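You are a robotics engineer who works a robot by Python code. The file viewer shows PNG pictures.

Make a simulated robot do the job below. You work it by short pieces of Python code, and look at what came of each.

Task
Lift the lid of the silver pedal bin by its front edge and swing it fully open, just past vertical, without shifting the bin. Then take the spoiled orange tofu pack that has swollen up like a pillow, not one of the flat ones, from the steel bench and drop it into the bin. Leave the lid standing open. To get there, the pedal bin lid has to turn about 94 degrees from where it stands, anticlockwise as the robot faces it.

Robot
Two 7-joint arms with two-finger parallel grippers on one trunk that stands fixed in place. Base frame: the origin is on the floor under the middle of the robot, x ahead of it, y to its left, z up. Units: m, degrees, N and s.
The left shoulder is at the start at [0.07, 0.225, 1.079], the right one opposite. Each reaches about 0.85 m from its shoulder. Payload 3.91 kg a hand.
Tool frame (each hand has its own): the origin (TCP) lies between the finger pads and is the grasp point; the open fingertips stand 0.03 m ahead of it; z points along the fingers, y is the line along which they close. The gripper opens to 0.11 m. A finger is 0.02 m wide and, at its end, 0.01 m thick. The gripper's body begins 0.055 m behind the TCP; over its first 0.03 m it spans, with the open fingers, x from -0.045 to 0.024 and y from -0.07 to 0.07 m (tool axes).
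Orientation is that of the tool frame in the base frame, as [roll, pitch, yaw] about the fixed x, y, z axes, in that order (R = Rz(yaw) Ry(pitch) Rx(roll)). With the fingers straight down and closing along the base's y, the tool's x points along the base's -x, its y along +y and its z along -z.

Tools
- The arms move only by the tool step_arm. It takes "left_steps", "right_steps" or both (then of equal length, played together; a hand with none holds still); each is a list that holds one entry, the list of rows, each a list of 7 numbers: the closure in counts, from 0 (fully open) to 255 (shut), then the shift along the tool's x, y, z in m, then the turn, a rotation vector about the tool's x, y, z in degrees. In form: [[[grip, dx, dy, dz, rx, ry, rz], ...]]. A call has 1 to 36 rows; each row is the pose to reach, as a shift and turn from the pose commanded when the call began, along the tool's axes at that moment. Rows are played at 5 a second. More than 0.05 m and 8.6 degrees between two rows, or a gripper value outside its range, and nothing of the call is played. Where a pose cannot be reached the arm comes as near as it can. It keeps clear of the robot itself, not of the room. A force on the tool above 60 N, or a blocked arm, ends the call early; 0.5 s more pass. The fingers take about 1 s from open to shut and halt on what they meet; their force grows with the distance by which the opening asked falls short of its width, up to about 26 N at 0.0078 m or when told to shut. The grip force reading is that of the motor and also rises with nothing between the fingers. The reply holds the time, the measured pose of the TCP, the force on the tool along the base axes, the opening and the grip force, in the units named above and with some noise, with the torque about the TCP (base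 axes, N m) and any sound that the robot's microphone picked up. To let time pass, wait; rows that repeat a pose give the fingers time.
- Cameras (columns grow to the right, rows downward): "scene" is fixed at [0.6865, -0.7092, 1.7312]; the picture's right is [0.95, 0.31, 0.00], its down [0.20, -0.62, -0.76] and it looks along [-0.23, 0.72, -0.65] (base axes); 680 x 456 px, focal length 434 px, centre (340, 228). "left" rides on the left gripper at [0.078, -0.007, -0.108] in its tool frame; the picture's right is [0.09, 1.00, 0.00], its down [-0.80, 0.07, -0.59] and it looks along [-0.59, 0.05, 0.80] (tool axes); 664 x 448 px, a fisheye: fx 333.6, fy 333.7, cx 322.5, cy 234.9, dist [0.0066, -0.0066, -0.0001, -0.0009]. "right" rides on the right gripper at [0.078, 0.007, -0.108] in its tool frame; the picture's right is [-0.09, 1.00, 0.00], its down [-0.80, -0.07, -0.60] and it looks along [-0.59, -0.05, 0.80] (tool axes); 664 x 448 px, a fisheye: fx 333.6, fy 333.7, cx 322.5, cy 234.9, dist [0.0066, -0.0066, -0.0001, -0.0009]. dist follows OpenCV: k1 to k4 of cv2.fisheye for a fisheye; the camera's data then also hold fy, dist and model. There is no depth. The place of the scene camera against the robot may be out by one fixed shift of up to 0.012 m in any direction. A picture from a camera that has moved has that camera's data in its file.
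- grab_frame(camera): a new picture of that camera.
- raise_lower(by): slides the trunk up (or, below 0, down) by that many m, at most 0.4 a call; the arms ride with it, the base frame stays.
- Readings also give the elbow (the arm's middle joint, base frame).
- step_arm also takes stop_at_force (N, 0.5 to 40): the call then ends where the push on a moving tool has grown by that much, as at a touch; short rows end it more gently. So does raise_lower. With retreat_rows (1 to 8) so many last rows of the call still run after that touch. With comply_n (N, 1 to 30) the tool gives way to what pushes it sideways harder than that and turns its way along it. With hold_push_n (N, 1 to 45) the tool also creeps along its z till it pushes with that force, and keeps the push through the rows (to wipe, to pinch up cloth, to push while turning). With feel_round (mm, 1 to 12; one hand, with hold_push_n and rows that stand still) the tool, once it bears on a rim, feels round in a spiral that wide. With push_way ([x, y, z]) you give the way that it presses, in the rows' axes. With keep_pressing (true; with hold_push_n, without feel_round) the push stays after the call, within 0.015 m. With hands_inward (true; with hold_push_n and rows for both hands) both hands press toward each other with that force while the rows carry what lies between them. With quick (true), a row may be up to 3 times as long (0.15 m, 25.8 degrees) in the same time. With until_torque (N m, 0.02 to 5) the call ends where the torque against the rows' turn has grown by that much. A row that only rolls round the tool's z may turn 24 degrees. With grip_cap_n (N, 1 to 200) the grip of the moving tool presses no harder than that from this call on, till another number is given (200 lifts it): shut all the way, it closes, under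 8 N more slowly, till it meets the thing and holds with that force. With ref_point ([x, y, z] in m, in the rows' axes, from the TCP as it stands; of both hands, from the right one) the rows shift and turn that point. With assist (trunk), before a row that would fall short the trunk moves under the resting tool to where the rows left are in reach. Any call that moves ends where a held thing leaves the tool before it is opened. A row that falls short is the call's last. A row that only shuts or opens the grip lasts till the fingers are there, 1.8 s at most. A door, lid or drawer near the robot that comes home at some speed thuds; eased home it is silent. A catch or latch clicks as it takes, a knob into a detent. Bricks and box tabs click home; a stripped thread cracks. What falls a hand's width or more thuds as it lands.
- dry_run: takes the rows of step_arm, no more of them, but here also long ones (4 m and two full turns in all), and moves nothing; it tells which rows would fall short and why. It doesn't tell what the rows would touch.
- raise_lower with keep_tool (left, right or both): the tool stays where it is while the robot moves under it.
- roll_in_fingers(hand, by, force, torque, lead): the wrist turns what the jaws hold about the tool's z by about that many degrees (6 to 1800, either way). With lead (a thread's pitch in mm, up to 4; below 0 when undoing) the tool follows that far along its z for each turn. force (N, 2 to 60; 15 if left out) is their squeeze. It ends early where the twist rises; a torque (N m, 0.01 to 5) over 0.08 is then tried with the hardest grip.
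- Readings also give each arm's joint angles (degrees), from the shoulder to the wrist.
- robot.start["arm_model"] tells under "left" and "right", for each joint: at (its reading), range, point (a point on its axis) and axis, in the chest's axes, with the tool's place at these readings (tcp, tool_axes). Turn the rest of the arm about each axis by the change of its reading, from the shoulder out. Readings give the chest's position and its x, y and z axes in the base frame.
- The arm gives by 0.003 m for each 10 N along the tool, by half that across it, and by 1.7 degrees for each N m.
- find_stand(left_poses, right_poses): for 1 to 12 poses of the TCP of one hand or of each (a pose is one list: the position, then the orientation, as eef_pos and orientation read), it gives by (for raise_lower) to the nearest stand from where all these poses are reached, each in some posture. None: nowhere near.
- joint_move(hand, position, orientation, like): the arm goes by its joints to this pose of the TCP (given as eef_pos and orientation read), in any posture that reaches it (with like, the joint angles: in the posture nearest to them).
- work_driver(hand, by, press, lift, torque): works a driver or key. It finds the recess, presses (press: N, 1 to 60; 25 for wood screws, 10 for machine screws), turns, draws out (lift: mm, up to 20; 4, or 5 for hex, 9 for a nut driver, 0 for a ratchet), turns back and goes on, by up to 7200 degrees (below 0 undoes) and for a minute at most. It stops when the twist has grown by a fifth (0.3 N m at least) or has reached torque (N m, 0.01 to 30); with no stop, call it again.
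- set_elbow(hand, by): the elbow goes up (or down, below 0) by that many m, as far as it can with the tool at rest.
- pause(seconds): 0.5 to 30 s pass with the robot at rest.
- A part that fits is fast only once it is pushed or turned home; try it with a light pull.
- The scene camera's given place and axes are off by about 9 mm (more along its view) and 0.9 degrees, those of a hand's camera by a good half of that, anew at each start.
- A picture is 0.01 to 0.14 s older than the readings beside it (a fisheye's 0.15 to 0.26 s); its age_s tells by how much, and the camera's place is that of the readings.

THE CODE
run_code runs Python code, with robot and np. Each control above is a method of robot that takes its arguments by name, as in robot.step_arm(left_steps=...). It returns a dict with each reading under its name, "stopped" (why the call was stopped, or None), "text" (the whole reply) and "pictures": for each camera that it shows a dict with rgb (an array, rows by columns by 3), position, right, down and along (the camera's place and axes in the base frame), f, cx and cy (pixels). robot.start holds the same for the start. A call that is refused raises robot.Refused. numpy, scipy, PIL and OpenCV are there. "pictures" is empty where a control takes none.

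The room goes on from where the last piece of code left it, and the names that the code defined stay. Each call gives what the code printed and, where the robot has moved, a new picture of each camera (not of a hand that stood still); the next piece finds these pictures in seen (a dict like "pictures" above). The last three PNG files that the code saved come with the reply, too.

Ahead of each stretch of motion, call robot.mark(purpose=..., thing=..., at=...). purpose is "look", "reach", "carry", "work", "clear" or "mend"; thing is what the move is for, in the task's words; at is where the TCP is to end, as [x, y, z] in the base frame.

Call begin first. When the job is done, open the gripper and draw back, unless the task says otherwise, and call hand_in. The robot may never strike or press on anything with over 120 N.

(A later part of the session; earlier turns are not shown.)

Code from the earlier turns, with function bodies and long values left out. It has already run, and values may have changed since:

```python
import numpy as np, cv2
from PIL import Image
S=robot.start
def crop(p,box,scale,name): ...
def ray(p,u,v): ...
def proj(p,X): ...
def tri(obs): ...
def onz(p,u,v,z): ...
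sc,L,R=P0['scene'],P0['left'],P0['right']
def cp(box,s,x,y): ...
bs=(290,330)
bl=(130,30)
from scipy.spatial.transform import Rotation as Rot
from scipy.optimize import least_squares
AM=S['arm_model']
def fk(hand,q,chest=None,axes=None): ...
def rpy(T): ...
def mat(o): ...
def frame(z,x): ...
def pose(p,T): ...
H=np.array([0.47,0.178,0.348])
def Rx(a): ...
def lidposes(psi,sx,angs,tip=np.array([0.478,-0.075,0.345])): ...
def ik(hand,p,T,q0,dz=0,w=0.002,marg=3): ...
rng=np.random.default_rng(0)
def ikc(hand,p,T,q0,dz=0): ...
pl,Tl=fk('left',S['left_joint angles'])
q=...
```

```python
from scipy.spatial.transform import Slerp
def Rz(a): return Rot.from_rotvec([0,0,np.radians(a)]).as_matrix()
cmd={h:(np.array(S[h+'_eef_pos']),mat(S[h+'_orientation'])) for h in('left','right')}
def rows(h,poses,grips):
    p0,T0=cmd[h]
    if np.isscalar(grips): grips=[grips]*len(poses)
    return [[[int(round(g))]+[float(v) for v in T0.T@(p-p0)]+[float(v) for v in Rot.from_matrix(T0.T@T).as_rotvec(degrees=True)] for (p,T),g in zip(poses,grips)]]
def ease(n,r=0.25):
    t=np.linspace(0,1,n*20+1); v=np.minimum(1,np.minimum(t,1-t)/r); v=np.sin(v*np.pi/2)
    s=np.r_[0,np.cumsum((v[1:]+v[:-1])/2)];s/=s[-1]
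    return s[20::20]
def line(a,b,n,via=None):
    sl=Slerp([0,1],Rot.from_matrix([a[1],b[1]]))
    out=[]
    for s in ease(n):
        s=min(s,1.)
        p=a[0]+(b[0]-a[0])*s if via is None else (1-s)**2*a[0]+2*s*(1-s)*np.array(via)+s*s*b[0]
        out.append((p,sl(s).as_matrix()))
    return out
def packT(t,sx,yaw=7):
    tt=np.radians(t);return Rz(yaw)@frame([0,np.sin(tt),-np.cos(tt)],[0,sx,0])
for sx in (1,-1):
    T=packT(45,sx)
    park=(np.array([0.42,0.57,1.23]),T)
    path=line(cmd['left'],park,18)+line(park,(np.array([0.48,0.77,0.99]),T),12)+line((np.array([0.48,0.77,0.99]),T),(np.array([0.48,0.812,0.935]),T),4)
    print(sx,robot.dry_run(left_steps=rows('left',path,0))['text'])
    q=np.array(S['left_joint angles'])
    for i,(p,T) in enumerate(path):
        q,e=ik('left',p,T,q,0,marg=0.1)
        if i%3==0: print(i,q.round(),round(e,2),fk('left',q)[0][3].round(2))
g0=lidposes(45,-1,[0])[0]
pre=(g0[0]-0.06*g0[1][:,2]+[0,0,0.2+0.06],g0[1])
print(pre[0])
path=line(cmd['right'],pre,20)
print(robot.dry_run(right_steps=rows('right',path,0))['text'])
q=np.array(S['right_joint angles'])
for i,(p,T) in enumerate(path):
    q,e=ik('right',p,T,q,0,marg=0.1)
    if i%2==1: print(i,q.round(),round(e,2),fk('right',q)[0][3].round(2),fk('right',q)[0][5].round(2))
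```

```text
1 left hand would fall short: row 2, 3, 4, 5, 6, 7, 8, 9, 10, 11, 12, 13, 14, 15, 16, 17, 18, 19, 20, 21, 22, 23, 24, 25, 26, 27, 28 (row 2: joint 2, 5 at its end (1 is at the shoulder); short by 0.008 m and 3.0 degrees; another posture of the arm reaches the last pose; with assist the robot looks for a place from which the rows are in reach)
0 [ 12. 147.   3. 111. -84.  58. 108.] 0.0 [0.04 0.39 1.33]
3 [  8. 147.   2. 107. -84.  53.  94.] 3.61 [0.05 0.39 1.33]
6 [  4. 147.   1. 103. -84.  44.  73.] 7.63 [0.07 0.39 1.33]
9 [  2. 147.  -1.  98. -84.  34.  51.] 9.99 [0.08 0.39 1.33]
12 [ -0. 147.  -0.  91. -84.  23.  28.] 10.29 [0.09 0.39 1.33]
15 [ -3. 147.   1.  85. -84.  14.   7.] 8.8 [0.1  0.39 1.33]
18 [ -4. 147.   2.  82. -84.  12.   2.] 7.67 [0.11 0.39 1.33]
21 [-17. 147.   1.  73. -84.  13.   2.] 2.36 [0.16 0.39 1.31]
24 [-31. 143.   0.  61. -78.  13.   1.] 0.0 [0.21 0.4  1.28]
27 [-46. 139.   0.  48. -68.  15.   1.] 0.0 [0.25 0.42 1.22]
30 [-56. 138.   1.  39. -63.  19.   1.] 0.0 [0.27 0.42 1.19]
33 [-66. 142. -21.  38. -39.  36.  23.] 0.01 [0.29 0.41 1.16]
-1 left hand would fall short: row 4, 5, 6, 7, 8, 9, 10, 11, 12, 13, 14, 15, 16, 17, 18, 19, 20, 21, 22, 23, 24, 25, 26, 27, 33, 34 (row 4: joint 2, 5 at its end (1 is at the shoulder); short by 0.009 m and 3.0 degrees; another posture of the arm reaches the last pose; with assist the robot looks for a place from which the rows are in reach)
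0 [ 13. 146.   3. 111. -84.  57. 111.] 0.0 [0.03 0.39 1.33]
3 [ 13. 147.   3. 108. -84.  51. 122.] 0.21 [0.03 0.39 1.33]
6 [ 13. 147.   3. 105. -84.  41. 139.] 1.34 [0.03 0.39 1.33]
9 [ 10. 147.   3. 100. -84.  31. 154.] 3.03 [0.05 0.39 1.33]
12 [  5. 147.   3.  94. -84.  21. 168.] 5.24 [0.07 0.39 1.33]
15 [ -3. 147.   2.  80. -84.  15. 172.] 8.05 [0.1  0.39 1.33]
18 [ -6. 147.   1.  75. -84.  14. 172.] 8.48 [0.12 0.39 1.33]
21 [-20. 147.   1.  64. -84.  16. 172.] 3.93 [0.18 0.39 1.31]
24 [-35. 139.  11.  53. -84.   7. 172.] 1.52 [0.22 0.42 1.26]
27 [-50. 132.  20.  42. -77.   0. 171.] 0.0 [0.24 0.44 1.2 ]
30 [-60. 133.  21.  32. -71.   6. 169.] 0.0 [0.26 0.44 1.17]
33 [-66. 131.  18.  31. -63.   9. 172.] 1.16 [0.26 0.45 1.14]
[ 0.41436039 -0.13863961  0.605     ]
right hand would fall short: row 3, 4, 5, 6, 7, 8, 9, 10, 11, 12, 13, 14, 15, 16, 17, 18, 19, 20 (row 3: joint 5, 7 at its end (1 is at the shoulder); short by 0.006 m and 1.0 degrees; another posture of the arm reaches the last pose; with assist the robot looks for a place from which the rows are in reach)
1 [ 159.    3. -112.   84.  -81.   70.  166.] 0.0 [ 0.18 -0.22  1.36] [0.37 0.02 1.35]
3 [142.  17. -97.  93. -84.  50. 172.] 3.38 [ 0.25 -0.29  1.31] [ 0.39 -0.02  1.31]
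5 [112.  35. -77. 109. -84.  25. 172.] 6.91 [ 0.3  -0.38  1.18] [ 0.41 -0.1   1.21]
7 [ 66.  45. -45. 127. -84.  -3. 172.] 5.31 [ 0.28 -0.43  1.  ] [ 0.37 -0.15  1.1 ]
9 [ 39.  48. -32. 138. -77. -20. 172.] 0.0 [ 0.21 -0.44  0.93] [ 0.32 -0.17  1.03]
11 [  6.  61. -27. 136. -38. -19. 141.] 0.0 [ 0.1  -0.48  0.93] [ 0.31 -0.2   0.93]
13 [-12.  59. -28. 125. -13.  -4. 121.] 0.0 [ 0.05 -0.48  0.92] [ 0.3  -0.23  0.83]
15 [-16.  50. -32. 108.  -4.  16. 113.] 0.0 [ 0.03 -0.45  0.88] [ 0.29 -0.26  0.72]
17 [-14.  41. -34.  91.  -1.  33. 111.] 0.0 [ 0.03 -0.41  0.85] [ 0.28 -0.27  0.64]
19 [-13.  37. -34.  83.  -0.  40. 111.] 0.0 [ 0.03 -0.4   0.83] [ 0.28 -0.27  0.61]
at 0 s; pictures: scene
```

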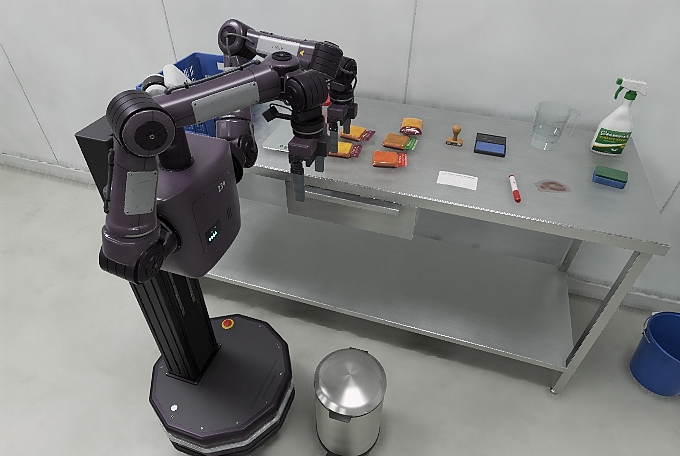

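```python
rg=np.array(AM['left']['range'])
for sx in (1,-1):
  for dz in (0,0.05):
    T=packT(45,sx);p=np.array([0.48,0.812,0.935])
    sols=[]
    for k in range(14):
        q,e,mg=ikc('left',p,T,rng.uniform(rg[:,0],rg[:,1]),dz)
        if e<0.1 and not any(np.abs(q-s).max()<8 for s in sols):
            sols.append(q);print(sx,dz,q.round(),round(mg),fk('left',q,np.array(S['chest position'])+[0,0,dz])[0][3].round(2))
```

```text
1 0 [106.  27. 115.  44.  21.  40.  80.] 32 [0.32 0.38 1.14]
1 0 [ 98.  30.  96.  33.  47.  33. 106.] 31 [0.32 0.39 1.11]
1 0 [ 83.  40.  13.  10.  64. -40. 169.] 3 [0.3  0.42 1.07]
1 0 [109.  28. 122.  45.  11.  41.  70.] 25 [0.32 0.38 1.15]
1 0 [-65. 142. -22.  39. -38.  36.  24.] 1 [0.29 0.41 1.16]
1 0 [ 81.  61. -48.  27. -54. -67. -65.] 25 [0.23 0.48 1.07]
1 0 [  52.   58.   -8.   45.  -12.  -83. -109.] 32 [0.21 0.48 1.  ]
1 0.05 [ 92.  31.  97.  32.  45.  29. 110.] 30 [0.32 0.39 1.14]
1 0.05 [101.  28. 118.  43.  19.  37.  81.] 29 [0.32 0.38 1.17]
1 0.05 [ 69.  61. -39.  31. -47. -66. -67.] 29 [0.22 0.48 1.09]
1 0.05 [ 97.  28. 111.  40.  29.  35.  92.] 36 [0.32 0.38 1.16]
-1 0 [105.  28. 111.  42.  27.  39. -94.] 36 [0.32 0.38 1.14]
-1 0 [ 78.  62. -44.  29. -52. -69. 113.] 27 [0.22 0.48 1.06]
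-1 0 [ -65.  143.  -23.   39.  -37.   36. -155.] 1 [0.29 0.41 1.16]
-1 0 [ 61.  48.  -8.  35.  44. -75.  17.] 33 [0.26 0.44 1.  ]
-1 0 [ 52.  54.  -7.  44.  19. -82.  43.] 33 [0.22 0.46 0.98]
-1 0.05 [ 55.  46.  -2.  34.  42. -70.  20.] 32 [0.25 0.44 1.03]
-1 0.05 [ 91.  31.  95.  31.  47.  28. -68.] 29 [0.32 0.4  1.13]
-1 0.05 [ 63.  61. -30.  34. -42. -70. 106.] 32 [0.21 0.48 1.07]
-1 0.05 [ 46.  54.  -5.  44.   3. -79.  60.] 36 [0.21 0.47 1.02]
-1 0.05 [ 49.  50.  -4.  41.  26. -76.  38.] 39 [0.23 0.45 1.02]
-1 0.05 [ 95.  29. 105.  37.  36.  33. -81.] 35 [0.32 0.39 1.15]
at 0 s; pictures: none, as the robot has not moved
```

```python
qg=np.array([105,28,111,42,27,39,86.])
for pp in ([0.44,0.62,1.18],[0.42,0.55,1.18],[0.40,0.48,1.18],[0.45,0.68,1.18]):
    q,e,mg=ikc('left',np.array(pp),packT(45,1),qg);print(pp,q.round(),round(e,2),round(mg),fk('left',q)[0][3].round(2))
qp,e,mg=ikc('left',np.array([0.44,0.62,1.20]),packT(45,1),qg)
q0=np.array(S['left_joint angles'])
for s in np.linspace(0,1,9):
    P,T=fk('left',q0+(qp-q0)*s);print(round(s,2),P[3].round(2),P[5].round(2),P[-1].round(2),T[:,2].round(2))
qr,e,mg=ikc('right',*pre,np.array([2,24,-43,60,0,45,109.]));print(qr.round(),e,mg)
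q0=np.array(S['right_joint angles'])
for s in np.linspace(0,1,9):
    P,T=fk('right',q0+(qr-q0)*s);print(round(s,2),P[3].round(2),P[5].round(2),P[-1].round(2),T[:,2].round(2))
path=[]
for s in ease(24):
    P,T=fk('right',q0+(qr-q0)*s);path.append((P[-1],T))
print(robot.dry_run(right_steps=rows('right',path,0))['text'])
```

```text
[0.44, 0.62, 1.18] [123.  -9.  81.  74.  61.  43.  93.] 0.0 14 [0.32 0.2  1.24]
[0.42, 0.55, 1.18] [115. -19.  67.  85.  75.  37.  97.] 0.01 4 [0.33 0.14 1.21]
[0.4, 0.48, 1.18] [112. -22.  61.  87.  83.  38. 101.] 3.48 1 [0.33 0.13 1.2 ]
[0.45, 0.68, 1.18] [128.   1.  91.  64.  48.  49.  85.] 0.0 24 [0.3  0.25 1.27]
0.0 [0.03 0.39 1.33] [0.33 0.39 1.29] [0.33 0.39 1.1 ] [ 0. -0. -1.]
0.12 [0.   0.46 1.25] [0.3  0.4  1.36] [0.39 0.32 1.21] [ 0.5  -0.4  -0.77]
0.25 [0.02 0.51 1.16] [0.22 0.43 1.43] [0.34 0.29 1.39] [ 0.64 -0.75 -0.18]
0.38 [0.08 0.52 1.09] [0.12 0.51 1.44] [0.17 0.34 1.52] [ 0.28 -0.86  0.42]
0.5 [0.16 0.51 1.06] [0.05 0.6  1.39] [-0.02  0.48  1.52] [-0.37 -0.65  0.66]
0.62 [0.25 0.46 1.07] [0.08 0.68 1.3 ] [-0.09  0.65  1.38] [-0.88 -0.19  0.44]
0.75 [0.31 0.39 1.12] [0.19 0.71 1.24] [0.01 0.76 1.23] [-0.95  0.3  -0.06]
0.88 [0.34 0.3  1.2 ] [0.35 0.64 1.25] [0.23 0.76 1.16] [-0.6   0.62 -0.5 ]
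1.0 [0.31 0.2  1.26] [0.46 0.49 1.33] [0.44 0.62 1.2 ] [-0.09  0.7  -0.71]
[-12.  38. -37.  83.   3.  40. 113.] 3.536194189148213e-05 54.352824380143296
0.0 [ 0.14 -0.16  1.36] [0.37 0.03 1.38] [0.37 0.03 1.19] [ 0.  0. -1.]
0.12 [ 0.24 -0.19  1.32] [0.44 0.05 1.28] [0.38 0.08 1.1 ] [-0.32  0.13 -0.94]
0.25 [ 0.32 -0.22  1.24] [0.48 0.06 1.18] [0.37 0.12 1.04] [-0.58  0.31 -0.75]
0.38 [ 0.36 -0.25  1.13] [0.5  0.05 1.09] [0.37 0.15 1.01] [-0.73  0.52 -0.45]
0.5 [ 0.36 -0.28  1.02] [0.52 0.02 0.99] [0.39 0.16 0.98] [-0.68  0.73 -0.08]
0.62 [ 0.31 -0.31  0.92] [ 0.51 -0.03  0.89] [0.43 0.14 0.93] [-0.42  0.88  0.23]
0.75 [ 0.23 -0.34  0.85] [ 0.47 -0.1   0.77] [0.47 0.08 0.84] [-0.01  0.93  0.36]
0.88 [ 0.13 -0.37  0.82] [ 0.39 -0.18  0.67] [ 0.47 -0.01  0.72] [0.41 0.87 0.26]
1.0 [ 0.04 -0.4   0.84] [ 0.28 -0.27  0.61] [ 0.41 -0.14  0.6 ] [0.71 0.71 0.  ]
every row is in reach
at 0 s; pictures: scene
```

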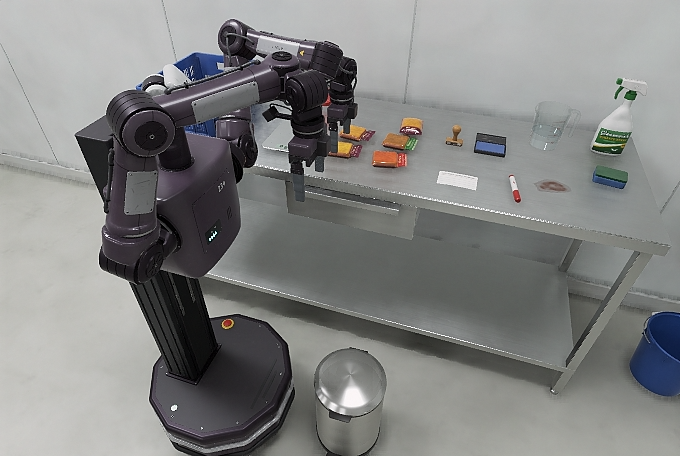

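```python
for q in ([5,142,3,100,-80,0,20],[0,140,3,95,-78,5,10],[-5,140,3,90,-78,0,0],[-10,140,0,85,-78,0,0],[0,135,0,90,-75,-10,0],[0,130,0,90,-70,-20,-10]):
    P,T=fk('left',q);print(q,P[3].round(2),P[5].round(2),P[-1].round(3),T[:,2].round(2),T[:,0].round(2))
def sm(x): x=np.clip(x,0,1);return x*x*(3-2*x)
def rpath(n,a,b):
    out=[]
    for s in ease(n):
        T=Rz(-45*sm((s-b)/(1-b)))@Rx(90*np.sin(min(s/a,1)*np.pi/2))@frame([0,0,-1],[-1,0,0])
        out.append((cmd['right'][0]+(pre[0]-cmd['right'][0])*s,T))
    return out
for a,b in [(1,0.2),(1,0.4),(0.8,0.4),(0.6,0.4)]:
    print(a,b,robot.dry_run(right_steps=rows('right',rpath(22,a,b),0))['text'])
```

```text
[5, 142, 3, 100, -80, 0, 20] [0.07 0.41 1.32] [0.37 0.43 1.28] [0.425 0.577 1.168] [ 0.28  0.75 -0.6 ] [-0.23  0.66  0.72]
[0, 140, 3, 95, -78, 5, 10] [0.09 0.42 1.31] [0.39 0.46 1.27] [0.441 0.584 1.135] [ 0.25  0.67 -0.7 ] [-0.06  0.73  0.68]
[-5, 140, 3, 90, -78, 0, 0] [0.11 0.42 1.31] [0.41 0.47 1.26] [0.449 0.614 1.137] [ 0.2   0.74 -0.64] [0.07 0.64 0.76]
[-10, 140, 0, 85, -78, 0, 0] [0.13 0.42 1.3 ] [0.42 0.5  1.24] [0.438 0.648 1.117] [ 0.1   0.76 -0.64] [0.05 0.64 0.77]
[0, 135, 0, 90, -75, -10, 0] [0.09 0.44 1.29] [0.39 0.5  1.25] [0.442 0.653 1.15 ] [ 0.26  0.8  -0.55] [-0.04  0.58  0.81]
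[0, 130, 0, 90, -70, -20, -10] [0.09 0.45 1.27] [0.4  0.51 1.23] [0.461 0.672 1.144] [ 0.32  0.83 -0.46] [0.05 0.47 0.88]
1 0.2 right hand would fall short: row 4, 5, 6, 7, 8, 9, 10, 11, 12, 13, 14, 15, 16, 17, 18, 19, 20, 21, 22 (row 4: joint 5, 7 at its end (1 is at the shoulder); short by 0.02 m and 4.0 degrees; another posture of the arm reaches the last pose; with assist the robot looks for a place from which the rows are in reach)
1 0.4 right hand would fall short: row 4, 5, 6, 7, 8, 9, 10, 11, 12, 13, 14, 15, 16, 17, 18, 19, 20, 21, 22 (row 4: joint 5, 7 at its end (1 is at the shoulder); short by 0.02 m and 4.0 degrees; another posture of the arm reaches the last pose; with assist the robot looks for a place from which the rows are in reach)
0.8 0.4 right hand would fall short: row 4, 5, 6, 7, 8, 9, 10, 11, 12, 13, 14, 15, 16, 17, 18, 19, 20, 21, 22 (row 4: joint 5, 7 at its end (1 is at the shoulder); short by 0.028 m and 8.0 degrees; another posture of the arm reaches the last pose; with assist the robot looks for a place from which the rows are in reach)
0.6 0.4 right hand would fall short: row 3, 4, 5, 6, 7, 8, 9, 10, 11, 12, 13, 14, 15, 16, 17, 18, 19, 20, 21, 22 (row 3: joint 5, 7 at its end (1 is at the shoulder); short by 0.007 m and 3.0 degrees; another posture of the arm reaches the last pose; with assist the robot looks for a place from which the rows are in reach)
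at 0 s; pictures: scene
```

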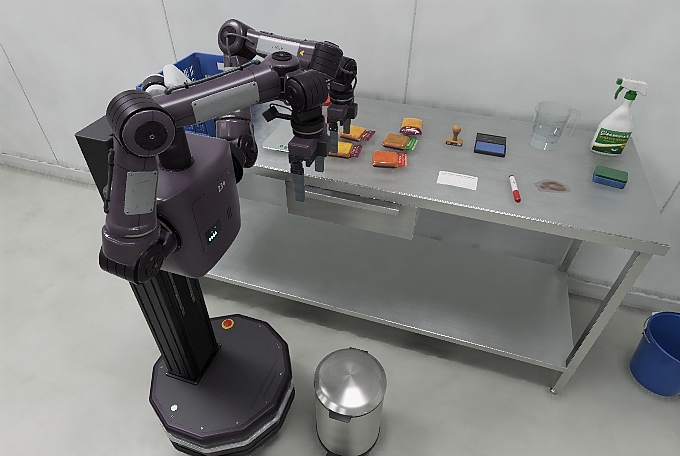

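```python
def jpath(h,q0,q1,n,dz=0,w=150,start=None,end=None):
    ch=np.array(S['chest position'])+[0,0,dz];rg=np.array(AM[h]['range'])
    a=fk(h,q0,ch);b=fk(h,q1,ch);out=[];qs=[]
    for s in ease(n):
        ql=q0+(q1-q0)*s;pl=a[0][-1]+(b[0][-1]-a[0][-1])*s
        mg=np.minimum(np.minimum(ql-rg[:,0],rg[:,1]-ql)*0.6,15)
        r=least_squares(lambda q:np.r_[(fk(h,q,ch)[0][-1]-pl)*w,(q-ql)*0.3],ql,bounds=(rg[:,0]+mg,rg[:,1]-mg))
        P,T=fk(h,r.x,ch);p=P[-1]
        if start is not None: p=p+(start[0]-a[0][-1])*(1-s)
        out.append((p,T));qs.append(r.x)
    return out,qs
def steps(h,path):
    pp=[cmd[h]]+path
    return max(np.linalg.norm(a[0]-b[0]) for a,b in zip(pp,pp[1:])).round(4),max(np.degrees(Rot.from_matrix(a[1].T@b[1]).magnitude()) for a,b in zip(pp,pp[1:])).round(2)
N=26
pr,qs=jpath('right',np.array(S['right_joint angles']),qr,N,start=cmd['right'])
for (p,T),q in list(zip(pr,qs))[1::3]: print(p.round(2),T[:,2].round(2),q.round(),fk('right',q)[0][3].round(2))
qpark=np.array([3,139,3,98,-77,-24,10.])
pl,qs=jpath('left',np.array(S['left_joint angles']),qpark,N,w=30,start=cmd['left'])
for (p,T),q in list(zip(pl,qs))[1::4]: print(p.round(3),T[:,2].round(2),T[:,0].round(2),q.round())
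print(steps('right',pr),steps('left',pl))
print(robot.dry_run(right_steps=rows('right',pr,0),left_steps=rows('left',pl,0))['text'])
T=packT(45,1)
later=pl[2::3]+[pl[-1]]+line(pl[-1],(np.array([0.48,0.77,0.99]),T),6)+[(np.array([0.48,0.812,0.935]),T),(np.array([0.48,0.78,1.02]),T)]
Td=frame([0,0,-1],[0,1,0])
for Td2 in (frame([0.35,0,-1],[0,1,0]),frame([0.35,0,-1],[1,0,0]),frame([0.35,0,-1],[-1,0,0])):
    l2=later+[(np.array([0.48,0.5,1.02]),Td),(np.array([0.48,0.25,1.0]),Td),(np.array([0.47,0.07,0.8]),Td2),(np.array([0.47,0.05,0.45]),Td2)]
    print(len(later),robot.dry_run(left_steps=rows('left',l2,0))['text'])
```

```text
[0.38 0.04 1.17] [-0.06  0.02 -1.  ] [ 165.   -6. -123.   78.  -83.   84.  151.] [ 0.16 -0.18  1.36]
[0.38 0.02 1.11] [-0.33  0.13 -0.94] [ 149.    4. -118.   83.  -77.   81.  147.] [ 0.23 -0.23  1.33]
[0.39 0.01 1.03] [-0.63  0.35 -0.7 ] [ 124.   18. -110.   87.  -70.   78.  141.] [ 0.31 -0.3   1.24]
[ 0.4  -0.01  0.95] [-0.72  0.63 -0.3 ] [ 95.  33. -99.  88. -60.  76. 136.] [ 0.33 -0.37  1.1 ]
[ 0.41 -0.04  0.86] [-0.53  0.85  0.05] [ 65.  44. -84.  87. -46.  73. 130.] [ 0.28 -0.42  0.98]
[ 0.42 -0.07  0.78] [-0.18  0.97  0.19] [ 37.  48. -68.  85. -31.  67. 125.] [ 0.2  -0.44  0.91]
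[ 0.42 -0.1   0.7 ] [0.24 0.95 0.17] [ 11.  47. -52.  84. -14.  57. 120.] [ 0.12 -0.43  0.87]
[ 0.42 -0.13  0.63] [0.6  0.8  0.07] [ -7.  41. -40.  84.  -1.  45. 115.] [ 0.06 -0.41  0.84]
[ 0.41 -0.14  0.6 ] [0.71 0.71 0.  ] [-12.  38. -37.  83.   3.  40. 113.] [ 0.04 -0.4   0.84]
[0.337 0.396 1.097] [ 0.02  0.03 -1.  ] [-1.    0.04 -0.02] [ 14. 146.   3. 112. -84.  56. 108.]
[0.361 0.435 1.106] [ 0.11  0.2  -0.97] [-0.95  0.29 -0.05] [ 13. 145.   4. 110. -83.  44.  93.]
[0.389 0.484 1.124] [ 0.21  0.41 -0.89] [-0.83  0.55  0.06] [ 11. 144.   4. 107. -82.  29.  74.]
[0.412 0.53  1.148] [ 0.28  0.6  -0.75] [-0.66  0.68  0.3 ] [  9. 143.   4. 105. -81.  13.  55.]
[0.43  0.572 1.176] [ 0.32  0.76 -0.57] [-0.48  0.65  0.59] [  7. 142.   4. 102. -79.  -2.  37.]
[0.442 0.607 1.204] [ 0.33  0.87 -0.37] [-0.29  0.47  0.83] [  4. 140.   3.  99. -78. -17.  18.]
[0.446 0.621 1.217] [ 0.32  0.91 -0.28] [-0.2   0.35  0.92] [  3. 139.   3.  98. -77. -24.  10.]
(np.float64(0.0296), np.float64(10.13)) (np.float64(0.0148), np.float64(5.8))
every row is in reach
17 left hand would fall short: row 20, 21 (row 20: joint 1, 2 at its end (1 is at the shoulder); short by 0.067 m and 5.0 degrees; another posture of the arm reaches the last pose; with assist the robot looks for a place from which the rows are in reach)
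17 left hand would fall short: row 20, 21 (row 20: joint 1, 7 at its end (1 is at the shoulder); short by 0.156 m and 155.0 degrees; another posture of the arm reaches the last pose; with assist the robot looks for a place from which the rows are in reach)
17 left hand would fall short: row 20, 21 (row 20: joint 1, 2 at its end (1 is at the shoulder); short by 0.052 m and 18.0 degrees; another posture of the arm reaches the last pose; with assist the robot looks for a place from which the rows are in reach)
at 0 s; pictures: scene
```

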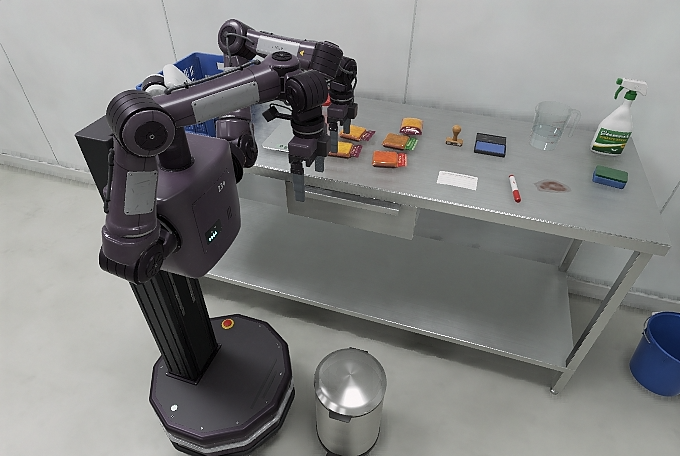

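```python
N=32
pr,_=jpath('right',np.array(S['right_joint angles']),qr,N,start=cmd['right'])
pl,_=jpath('left',np.array(S['left_joint angles']),qpark,N,w=30,start=cmd['left'])
print(steps('right',pr),steps('left',pl))
robot.mark(purpose='reach',thing='front edge of the pedal bin lid',at=[float(v) for v in pr[-1][0]])
r=robot.step_arm(right_steps=rows('right',pr,np.linspace(0,130,N)),left_steps=rows('left',pl,0))
print(r['text'])
cmd['right']=pr[-1];cmd['left']=pl[-1]
print(pose(*cmd['right']),pose(*cmd['left']))
```

```text
(np.float64(0.0241), np.float64(8.23)) (np.float64(0.012), np.float64(4.71))
clock: 7.6
left_eef_pos: [0.4428, 0.6171, 1.2183]
left_orientation: [132.8, -66.4, 120.1]
left_force: [0.4, 0.9, -0.8]
left_ft_torque: [0.01, 0.0, -0.02]
left_opening: 0.1102
left_finger_force: 0.0
left_joint angles: [4.5, 141.5, 0.8, 99.9, -75.8, -22.3, 11.5]
left_elbow: [0.0719, 0.4107, 1.3148]
right_eef_pos: [0.4155, -0.1393, 0.606]
right_orientation: [89.9, 0.0, 135.1]
right_force: [0.3, 0.3, -0.6]
right_ft_torque: [-0.03, -0.03, 0.05]
right_opening: 0.0539
right_finger_force: 0.0
right_joint angles: [-2.8, 44.3, -55.7, 82.4, 23.4, 38.5, 126.6]
right_elbow: [0.0699, -0.4246, 0.8532]
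left joints allow a turn about the tool's z of: [180.0, -160.0]
right joints allow a turn about the tool's z of: [110.0, -330.0]
trunk travel left (down, up): [-0.574, 0.366]
chest position: [0.0022, 0.0006, 1.0783]
chest axes: [[1.0, 0.0, -0.0022], [0.0, 1.0, -0.0005], [0.0022, 0.0005, 1.0]]
[0.41436053267092504, -0.13863958070154564, 0.6049997435242426, 89.99996658632232, 3.796760765115436e-06, 135.0000159147676] [0.44580585632858294, 0.6210181697415513, 1.2166823246233944, 133.37700740616526, -66.35656693745177, 119.5788651700433]
at 8 s; pictures: scene, right, left
```

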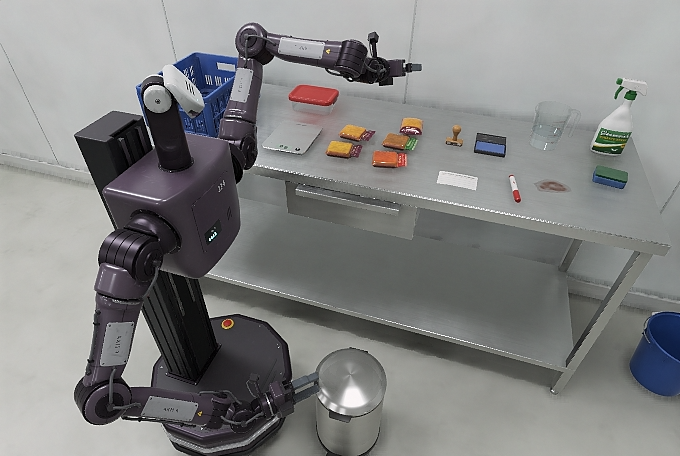

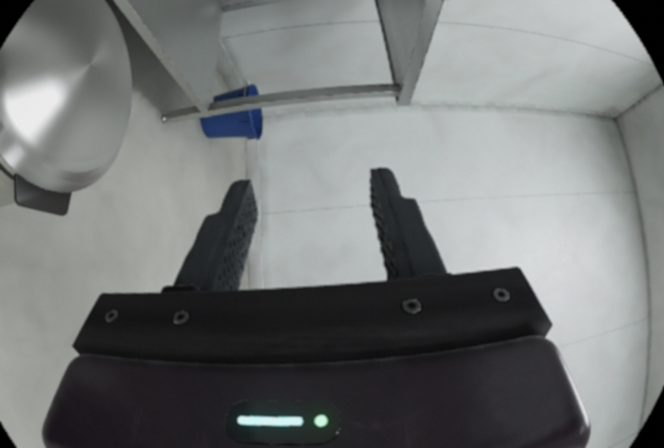

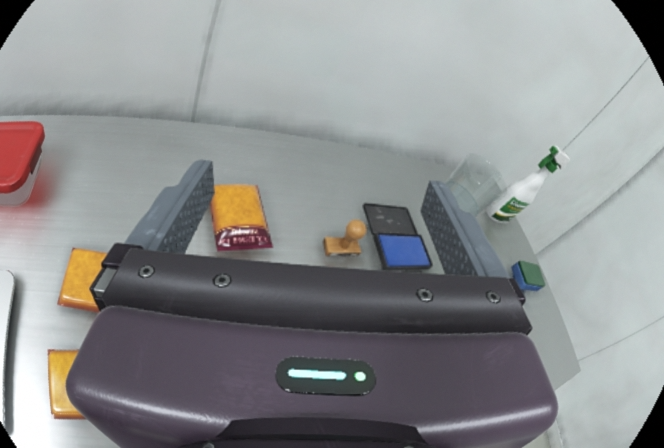

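```python
P1=dict(seen);r1=r
robot.mark(purpose='reach',thing='front edge of the pedal bin lid',at=[0.414,-0.139,0.405])
r=robot.raise_lower(by=-0.2);print(r['text'])
for h in cmd: cmd[h]=(cmd[h][0]+[0,0,-0.2],cmd[h][1])
```

```text
clock: 10.6
left_eef_pos: [0.4433, 0.6186, 1.0186]
left_orientation: [132.7, -66.4, 120.1]
left_force: [-0.1, -0.3, 0.0]
left_ft_torque: [0.0, 0.0, 0.01]
left_opening: 0.1102
left_finger_force: 0.1
left_joint angles: [4.4, 141.2, 1.2, 99.6, -76.0, -22.4, 11.2]
left_elbow: [0.0718, 0.4129, 1.1161]
right_eef_pos: [0.4155, -0.142, 0.406]
right_orientation: [89.9, 0.0, 135.1]
right_force: [0.2, 0.5, 0.0]
right_ft_torque: [0.0, 0.0, -0.01]
right_opening: 0.0539
right_finger_force: 0.0
right_joint angles: [-1.9, 44.8, -57.2, 82.5, 24.9, 38.2, 127.7]
right_elbow: [0.0752, -0.425, 0.6542]
trunk travel left (down, up): [-0.374, 0.566]
chest position: [0.0012, 0.0005, 0.8784]
chest axes: [[1.0, 0.0, -0.0023], [0.0, 1.0, -0.0006], [0.0023, 0.0006, 1.0]]
at 11 s; pictures: scene, right, left
```

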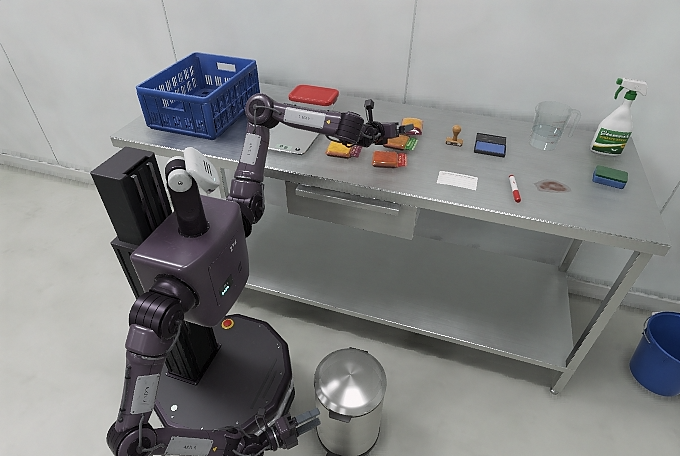

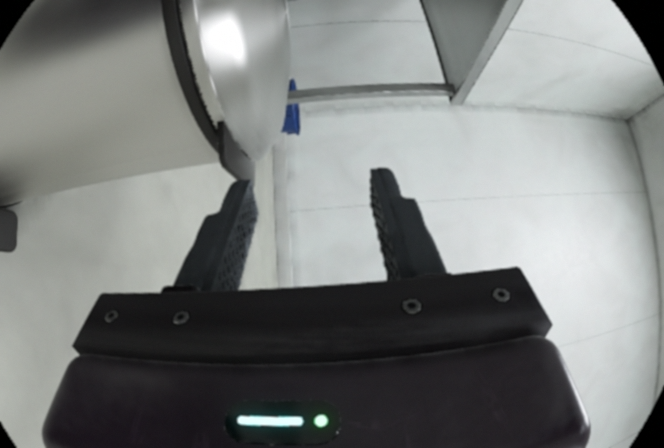

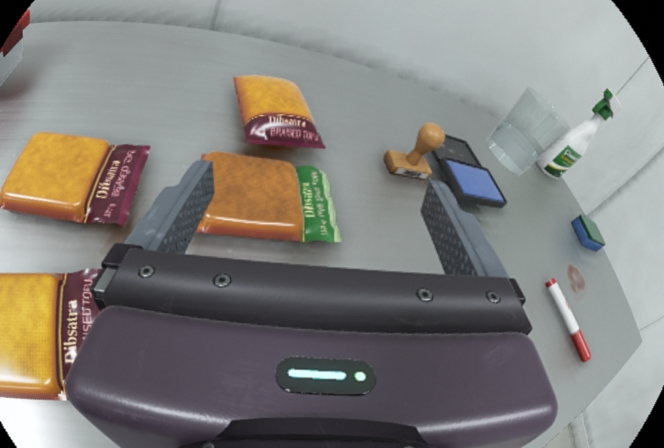

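```python
P2=dict(seen);r2=r
crop(P1['right'],(0,140,110,230),9,'a.png')
crop(P2['right'],(190,100,290,200),10,'b.png')
crop(P2['right'],(130,0,450,300),3.5,'c.png')
```

```text
at 11 s; pictures: a.png, b.png, c.png
```

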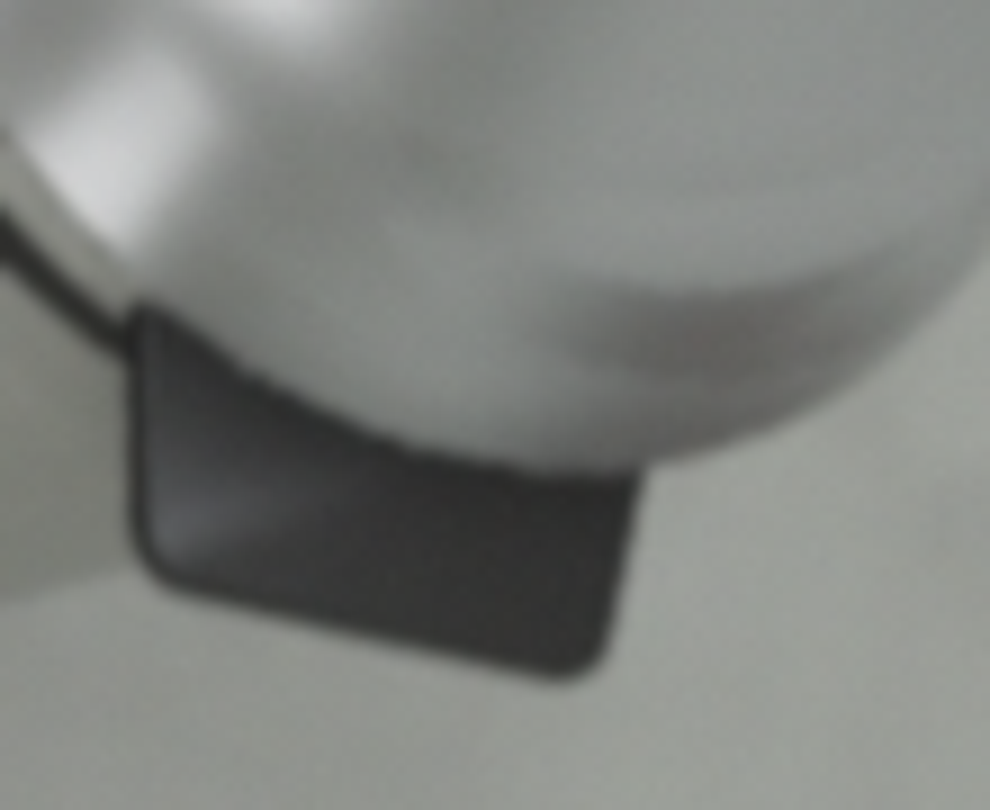

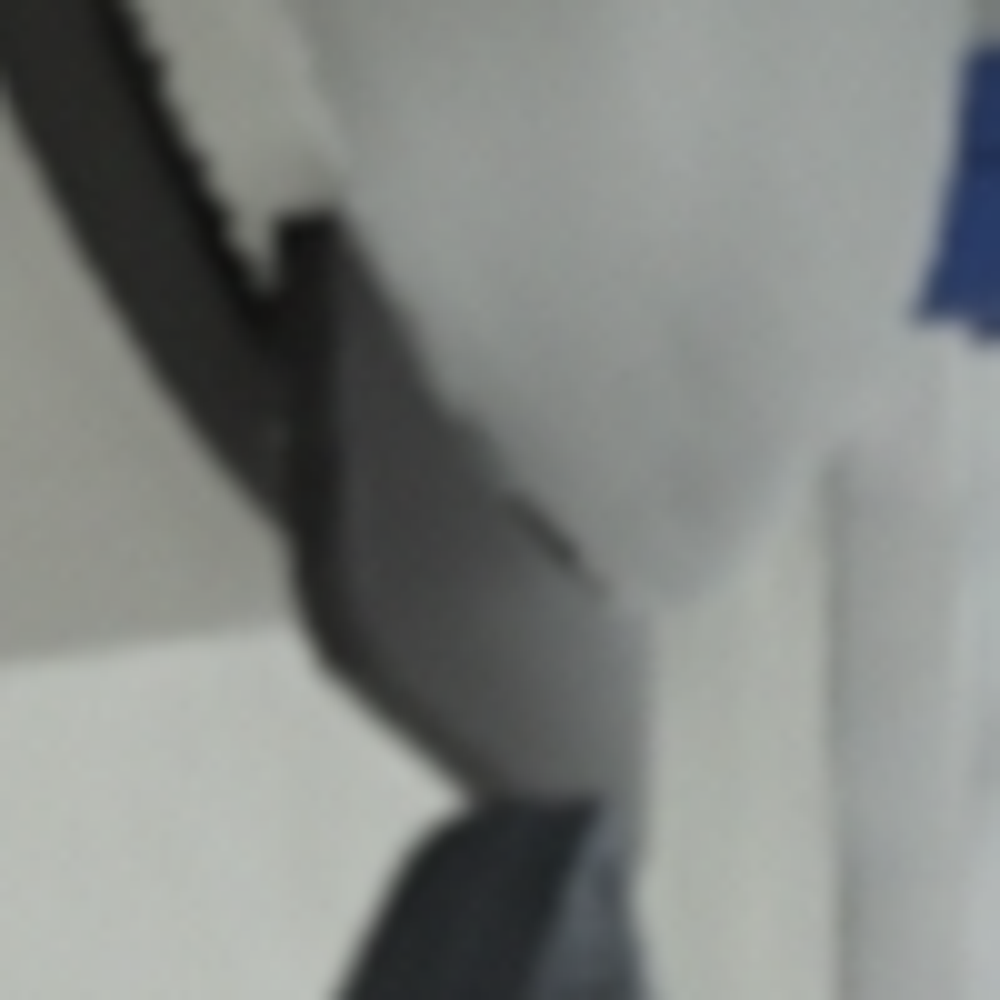

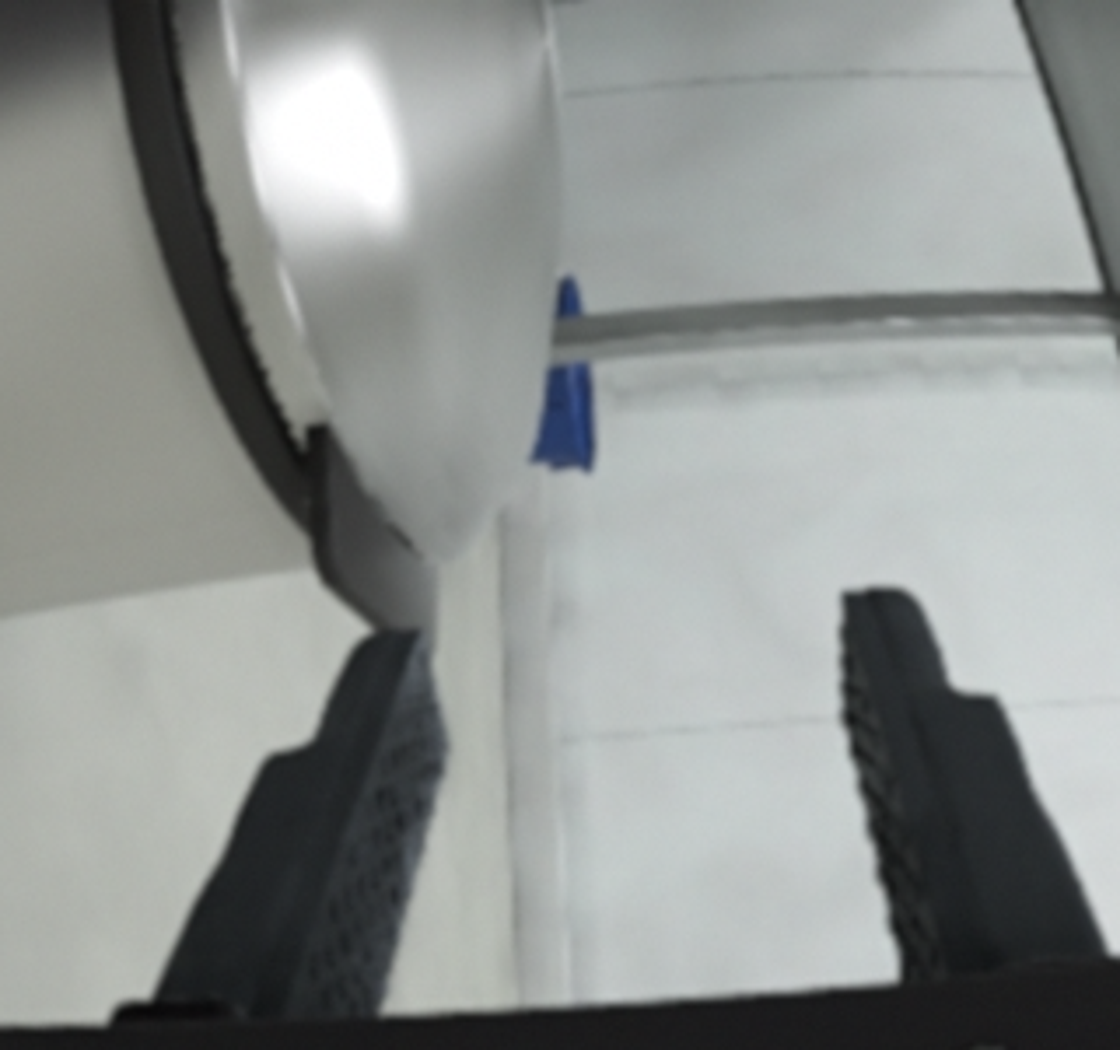

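```python
R1,R2=P1['right'],P2['right']
b1=(0,140);b2=(190,100)
root=tri([(R1,*cp(b1,9,143,303)),(R2,*cp(b2,10,337,212))]);print('root',root)
z=root[0][2]
for nm,xy in [('c1',(148,572)),('c2',(600,685)),('root2',(642,465))]: print(nm,onz(R1,*cp(b1,9,*xy),z))
print('c1 R2',onz(R2,*cp(b2,10,338,620),z), onz(R2,*cp(b2,10,648,620),z))
print('apex',tri([(R1,92,63),(sc,*cp(bs,7,424,311)),(L,*cp(bl,7,423,527))]))
def tool(r,h): return np.array(r[h+'_eef_pos']),mat(r[h+'_orientation'])
p,T=tool(r2,'right');o=r2['right_opening']/2
for pt in ([0.01,-o,0.03],[0.01,o,0.03],[-0.01,-o,0.03],[-0.01,o,0.03]):
    uv=proj(R2,p+T@np.array(pt))[0];print(pt,uv,(uv+0.5-[130,0])*3.5)
print(T.T@(R2['position']-p))
crop(R1,(0,0,180,220),5,'a.png')
crop(P2['left'],(190,60,360,250),6,'b.png')
crop(P1['left'],(180,150,300,270),8,'c.png')
```

```text
root (array([ 0.44905703, -0.06638794,  0.35065496]), [np.float64(0.0006831767489267821), np.float64(0.000683176748926695)])
c1 [ 0.45453181 -0.09033874  0.35065496]
c2 [ 0.52120969 -0.08786613  0.35065496]
root2 [ 0.52449124 -0.06209208  0.35065496]
c1 R2 [ 0.4523244  -0.09175106  0.35065496] [ 0.5231935  -0.06485283  0.35065496]
apex (array([0.47573257, 0.05556989, 0.38673447]), [np.float64(0.006185162016927505), np.float64(0.00037094867222804153), np.float64(0.006382314765194508)])
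[0.01, -0.02695, 0.03] [263.43596437 181.05439243] [468.77587531 635.44037351]
[0.01, 0.02695, 0.03] [379.76805093 172.0468138 ] [875.93817825 603.9138483 ]
[-0.01, -0.02695, 0.03] [270.59542522 216.71016174] [493.83398827 760.23556608]
[-0.01, 0.02695, 0.03] [379.57977581 208.80575254] [875.27921532 732.57013388]
[ 0.07789838  0.00628722 -0.10726292]
at 11 s; pictures: a.png, b.png, c.png
```

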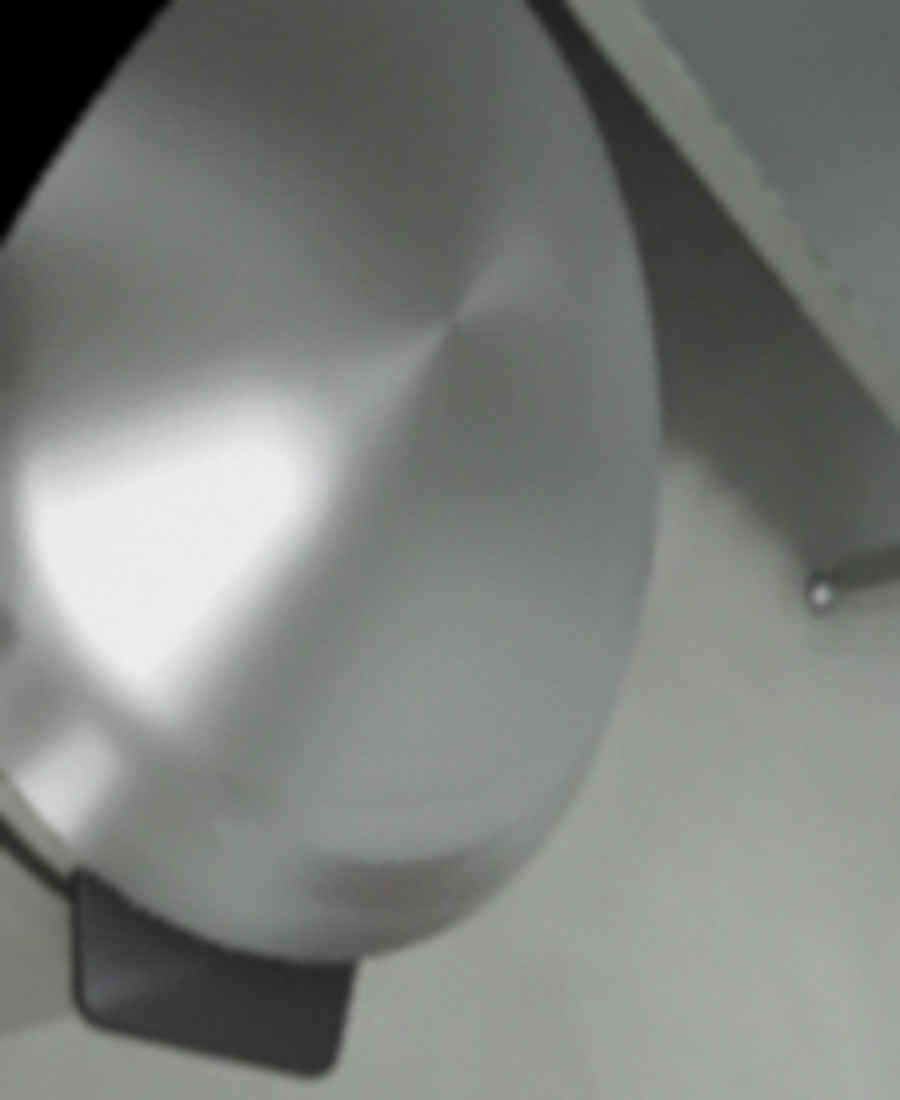

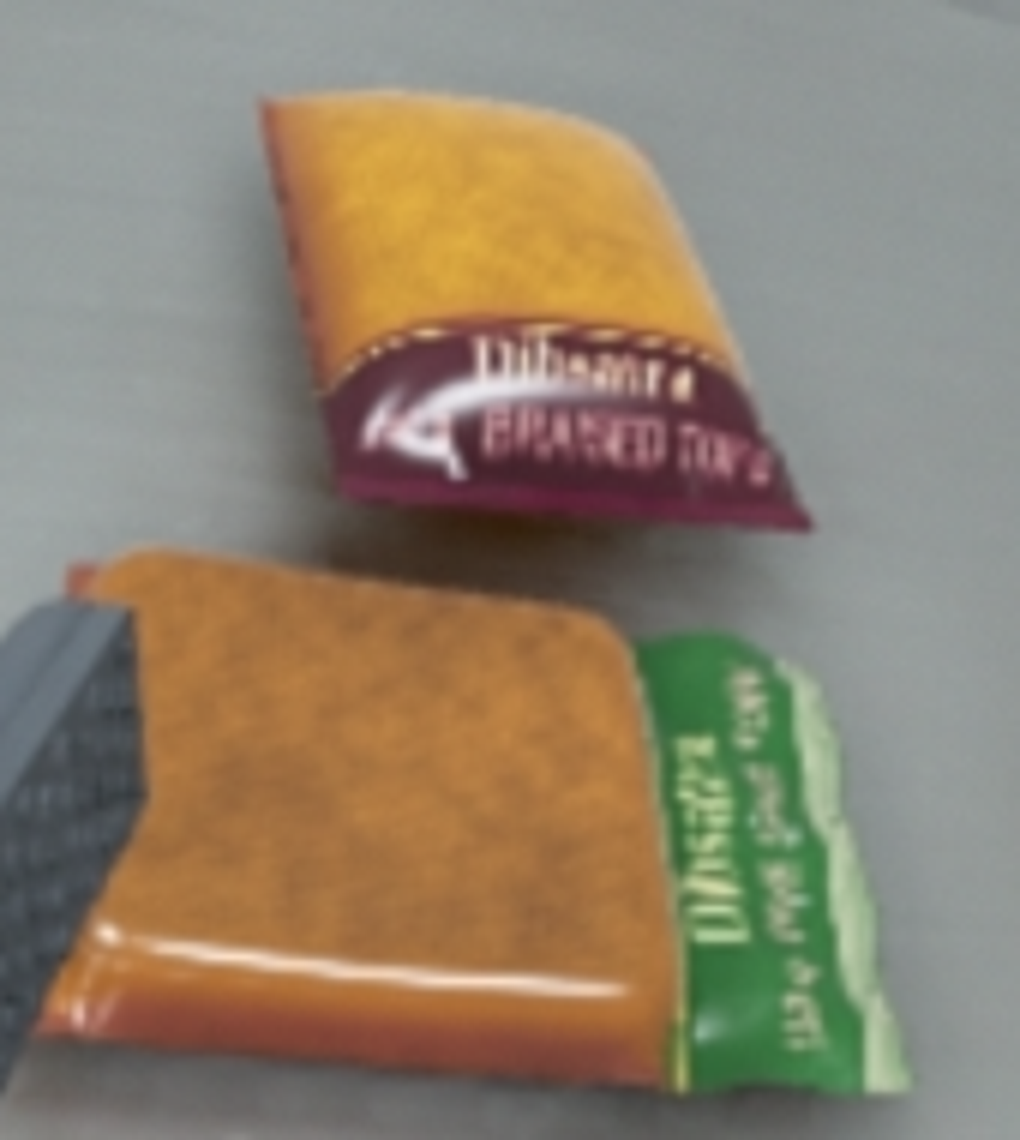

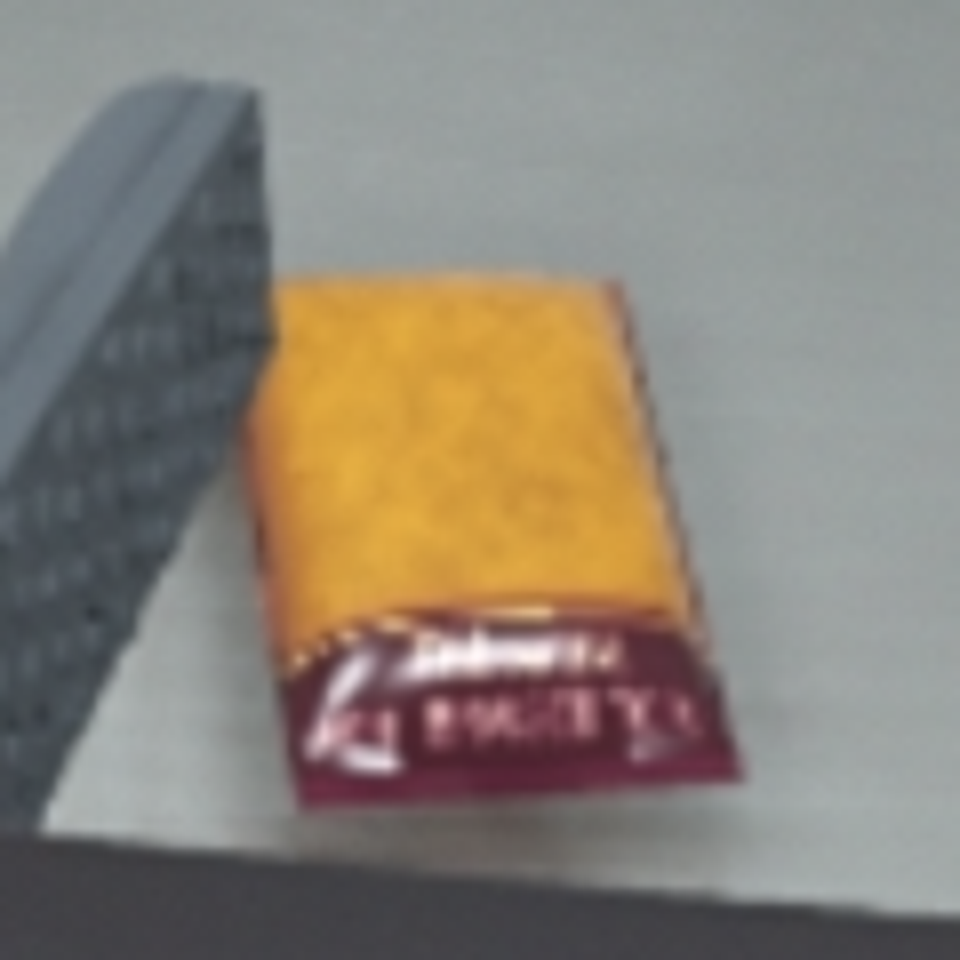

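```python
def sheet(items,name,r=12,s=10,cols=5):
    n=len(items);rw=(n+cols-1)//cols;W=2*r*s
    out=np.zeros((rw*(W+4),cols*(W+4),3),np.uint8)
    for i,(p,u,v) in enumerate(items):
        M=np.array([[1/s,0,u-r+0.5/s],[0,1/s,v-r+0.5/s]])
        im=cv2.warpAffine(p['rgb'],M,(W,W),flags=cv2.INTER_CUBIC|cv2.WARP_INVERSE_MAP)
        im=(255*(im/255.)**0.7).astype(np.uint8)
        cv2.drawMarker(im,(W//2,W//2),(0,255,255),cv2.MARKER_CROSS,14,1)
        cv2.putText(im,str(i),(3,16),0,0.55,(255,0,0),2)
        out[(i//cols)*(W+4):(i//cols)*(W+4)+W,(i%cols)*(W+4):(i%cols)*(W+4)+W]=im
    Image.fromarray(out).save(name)
L1,L2=P1['left'],P2['left']
it=[(R2,111,316),(R2,181,317),(R2,412,306),(R2,502,295),(R,196,187),(R,205,218),(R,429,166),(R,427,199),(R2,249,179.5),(R2,257.2,213.8),(R2,370.4,168.6),
(L1,146,271),(L1,222,280),(L1,425,295),(L1,493,297),(L,212,161),(L,214,193),(L,430,181),(L,421,210)]
sheet(it,'a.png')
it2=[(sc,554,391),(R1,163.7,118.7),(R,426,231),(sc,436.5,182),(sc,476,189.5),(sc,477.5,176.5),(sc,439,170.5),(R,588,232),(R,567,281),(R,591,277),(R,613,229),(sc,669.5,245.5),(L2,641,340),(L1,580,370),(sc,456.5,128.5),(L1,356,229),(L2,431,134),(sc,518,200),(L2,586,356),(R1,90.3,63.3)]
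sheet(it2,'b.png')
crop(P1['scene'],(260,355,340,425),10,'c.png')
```

```text
at 11 s; pictures: a.png, b.png, c.png
```

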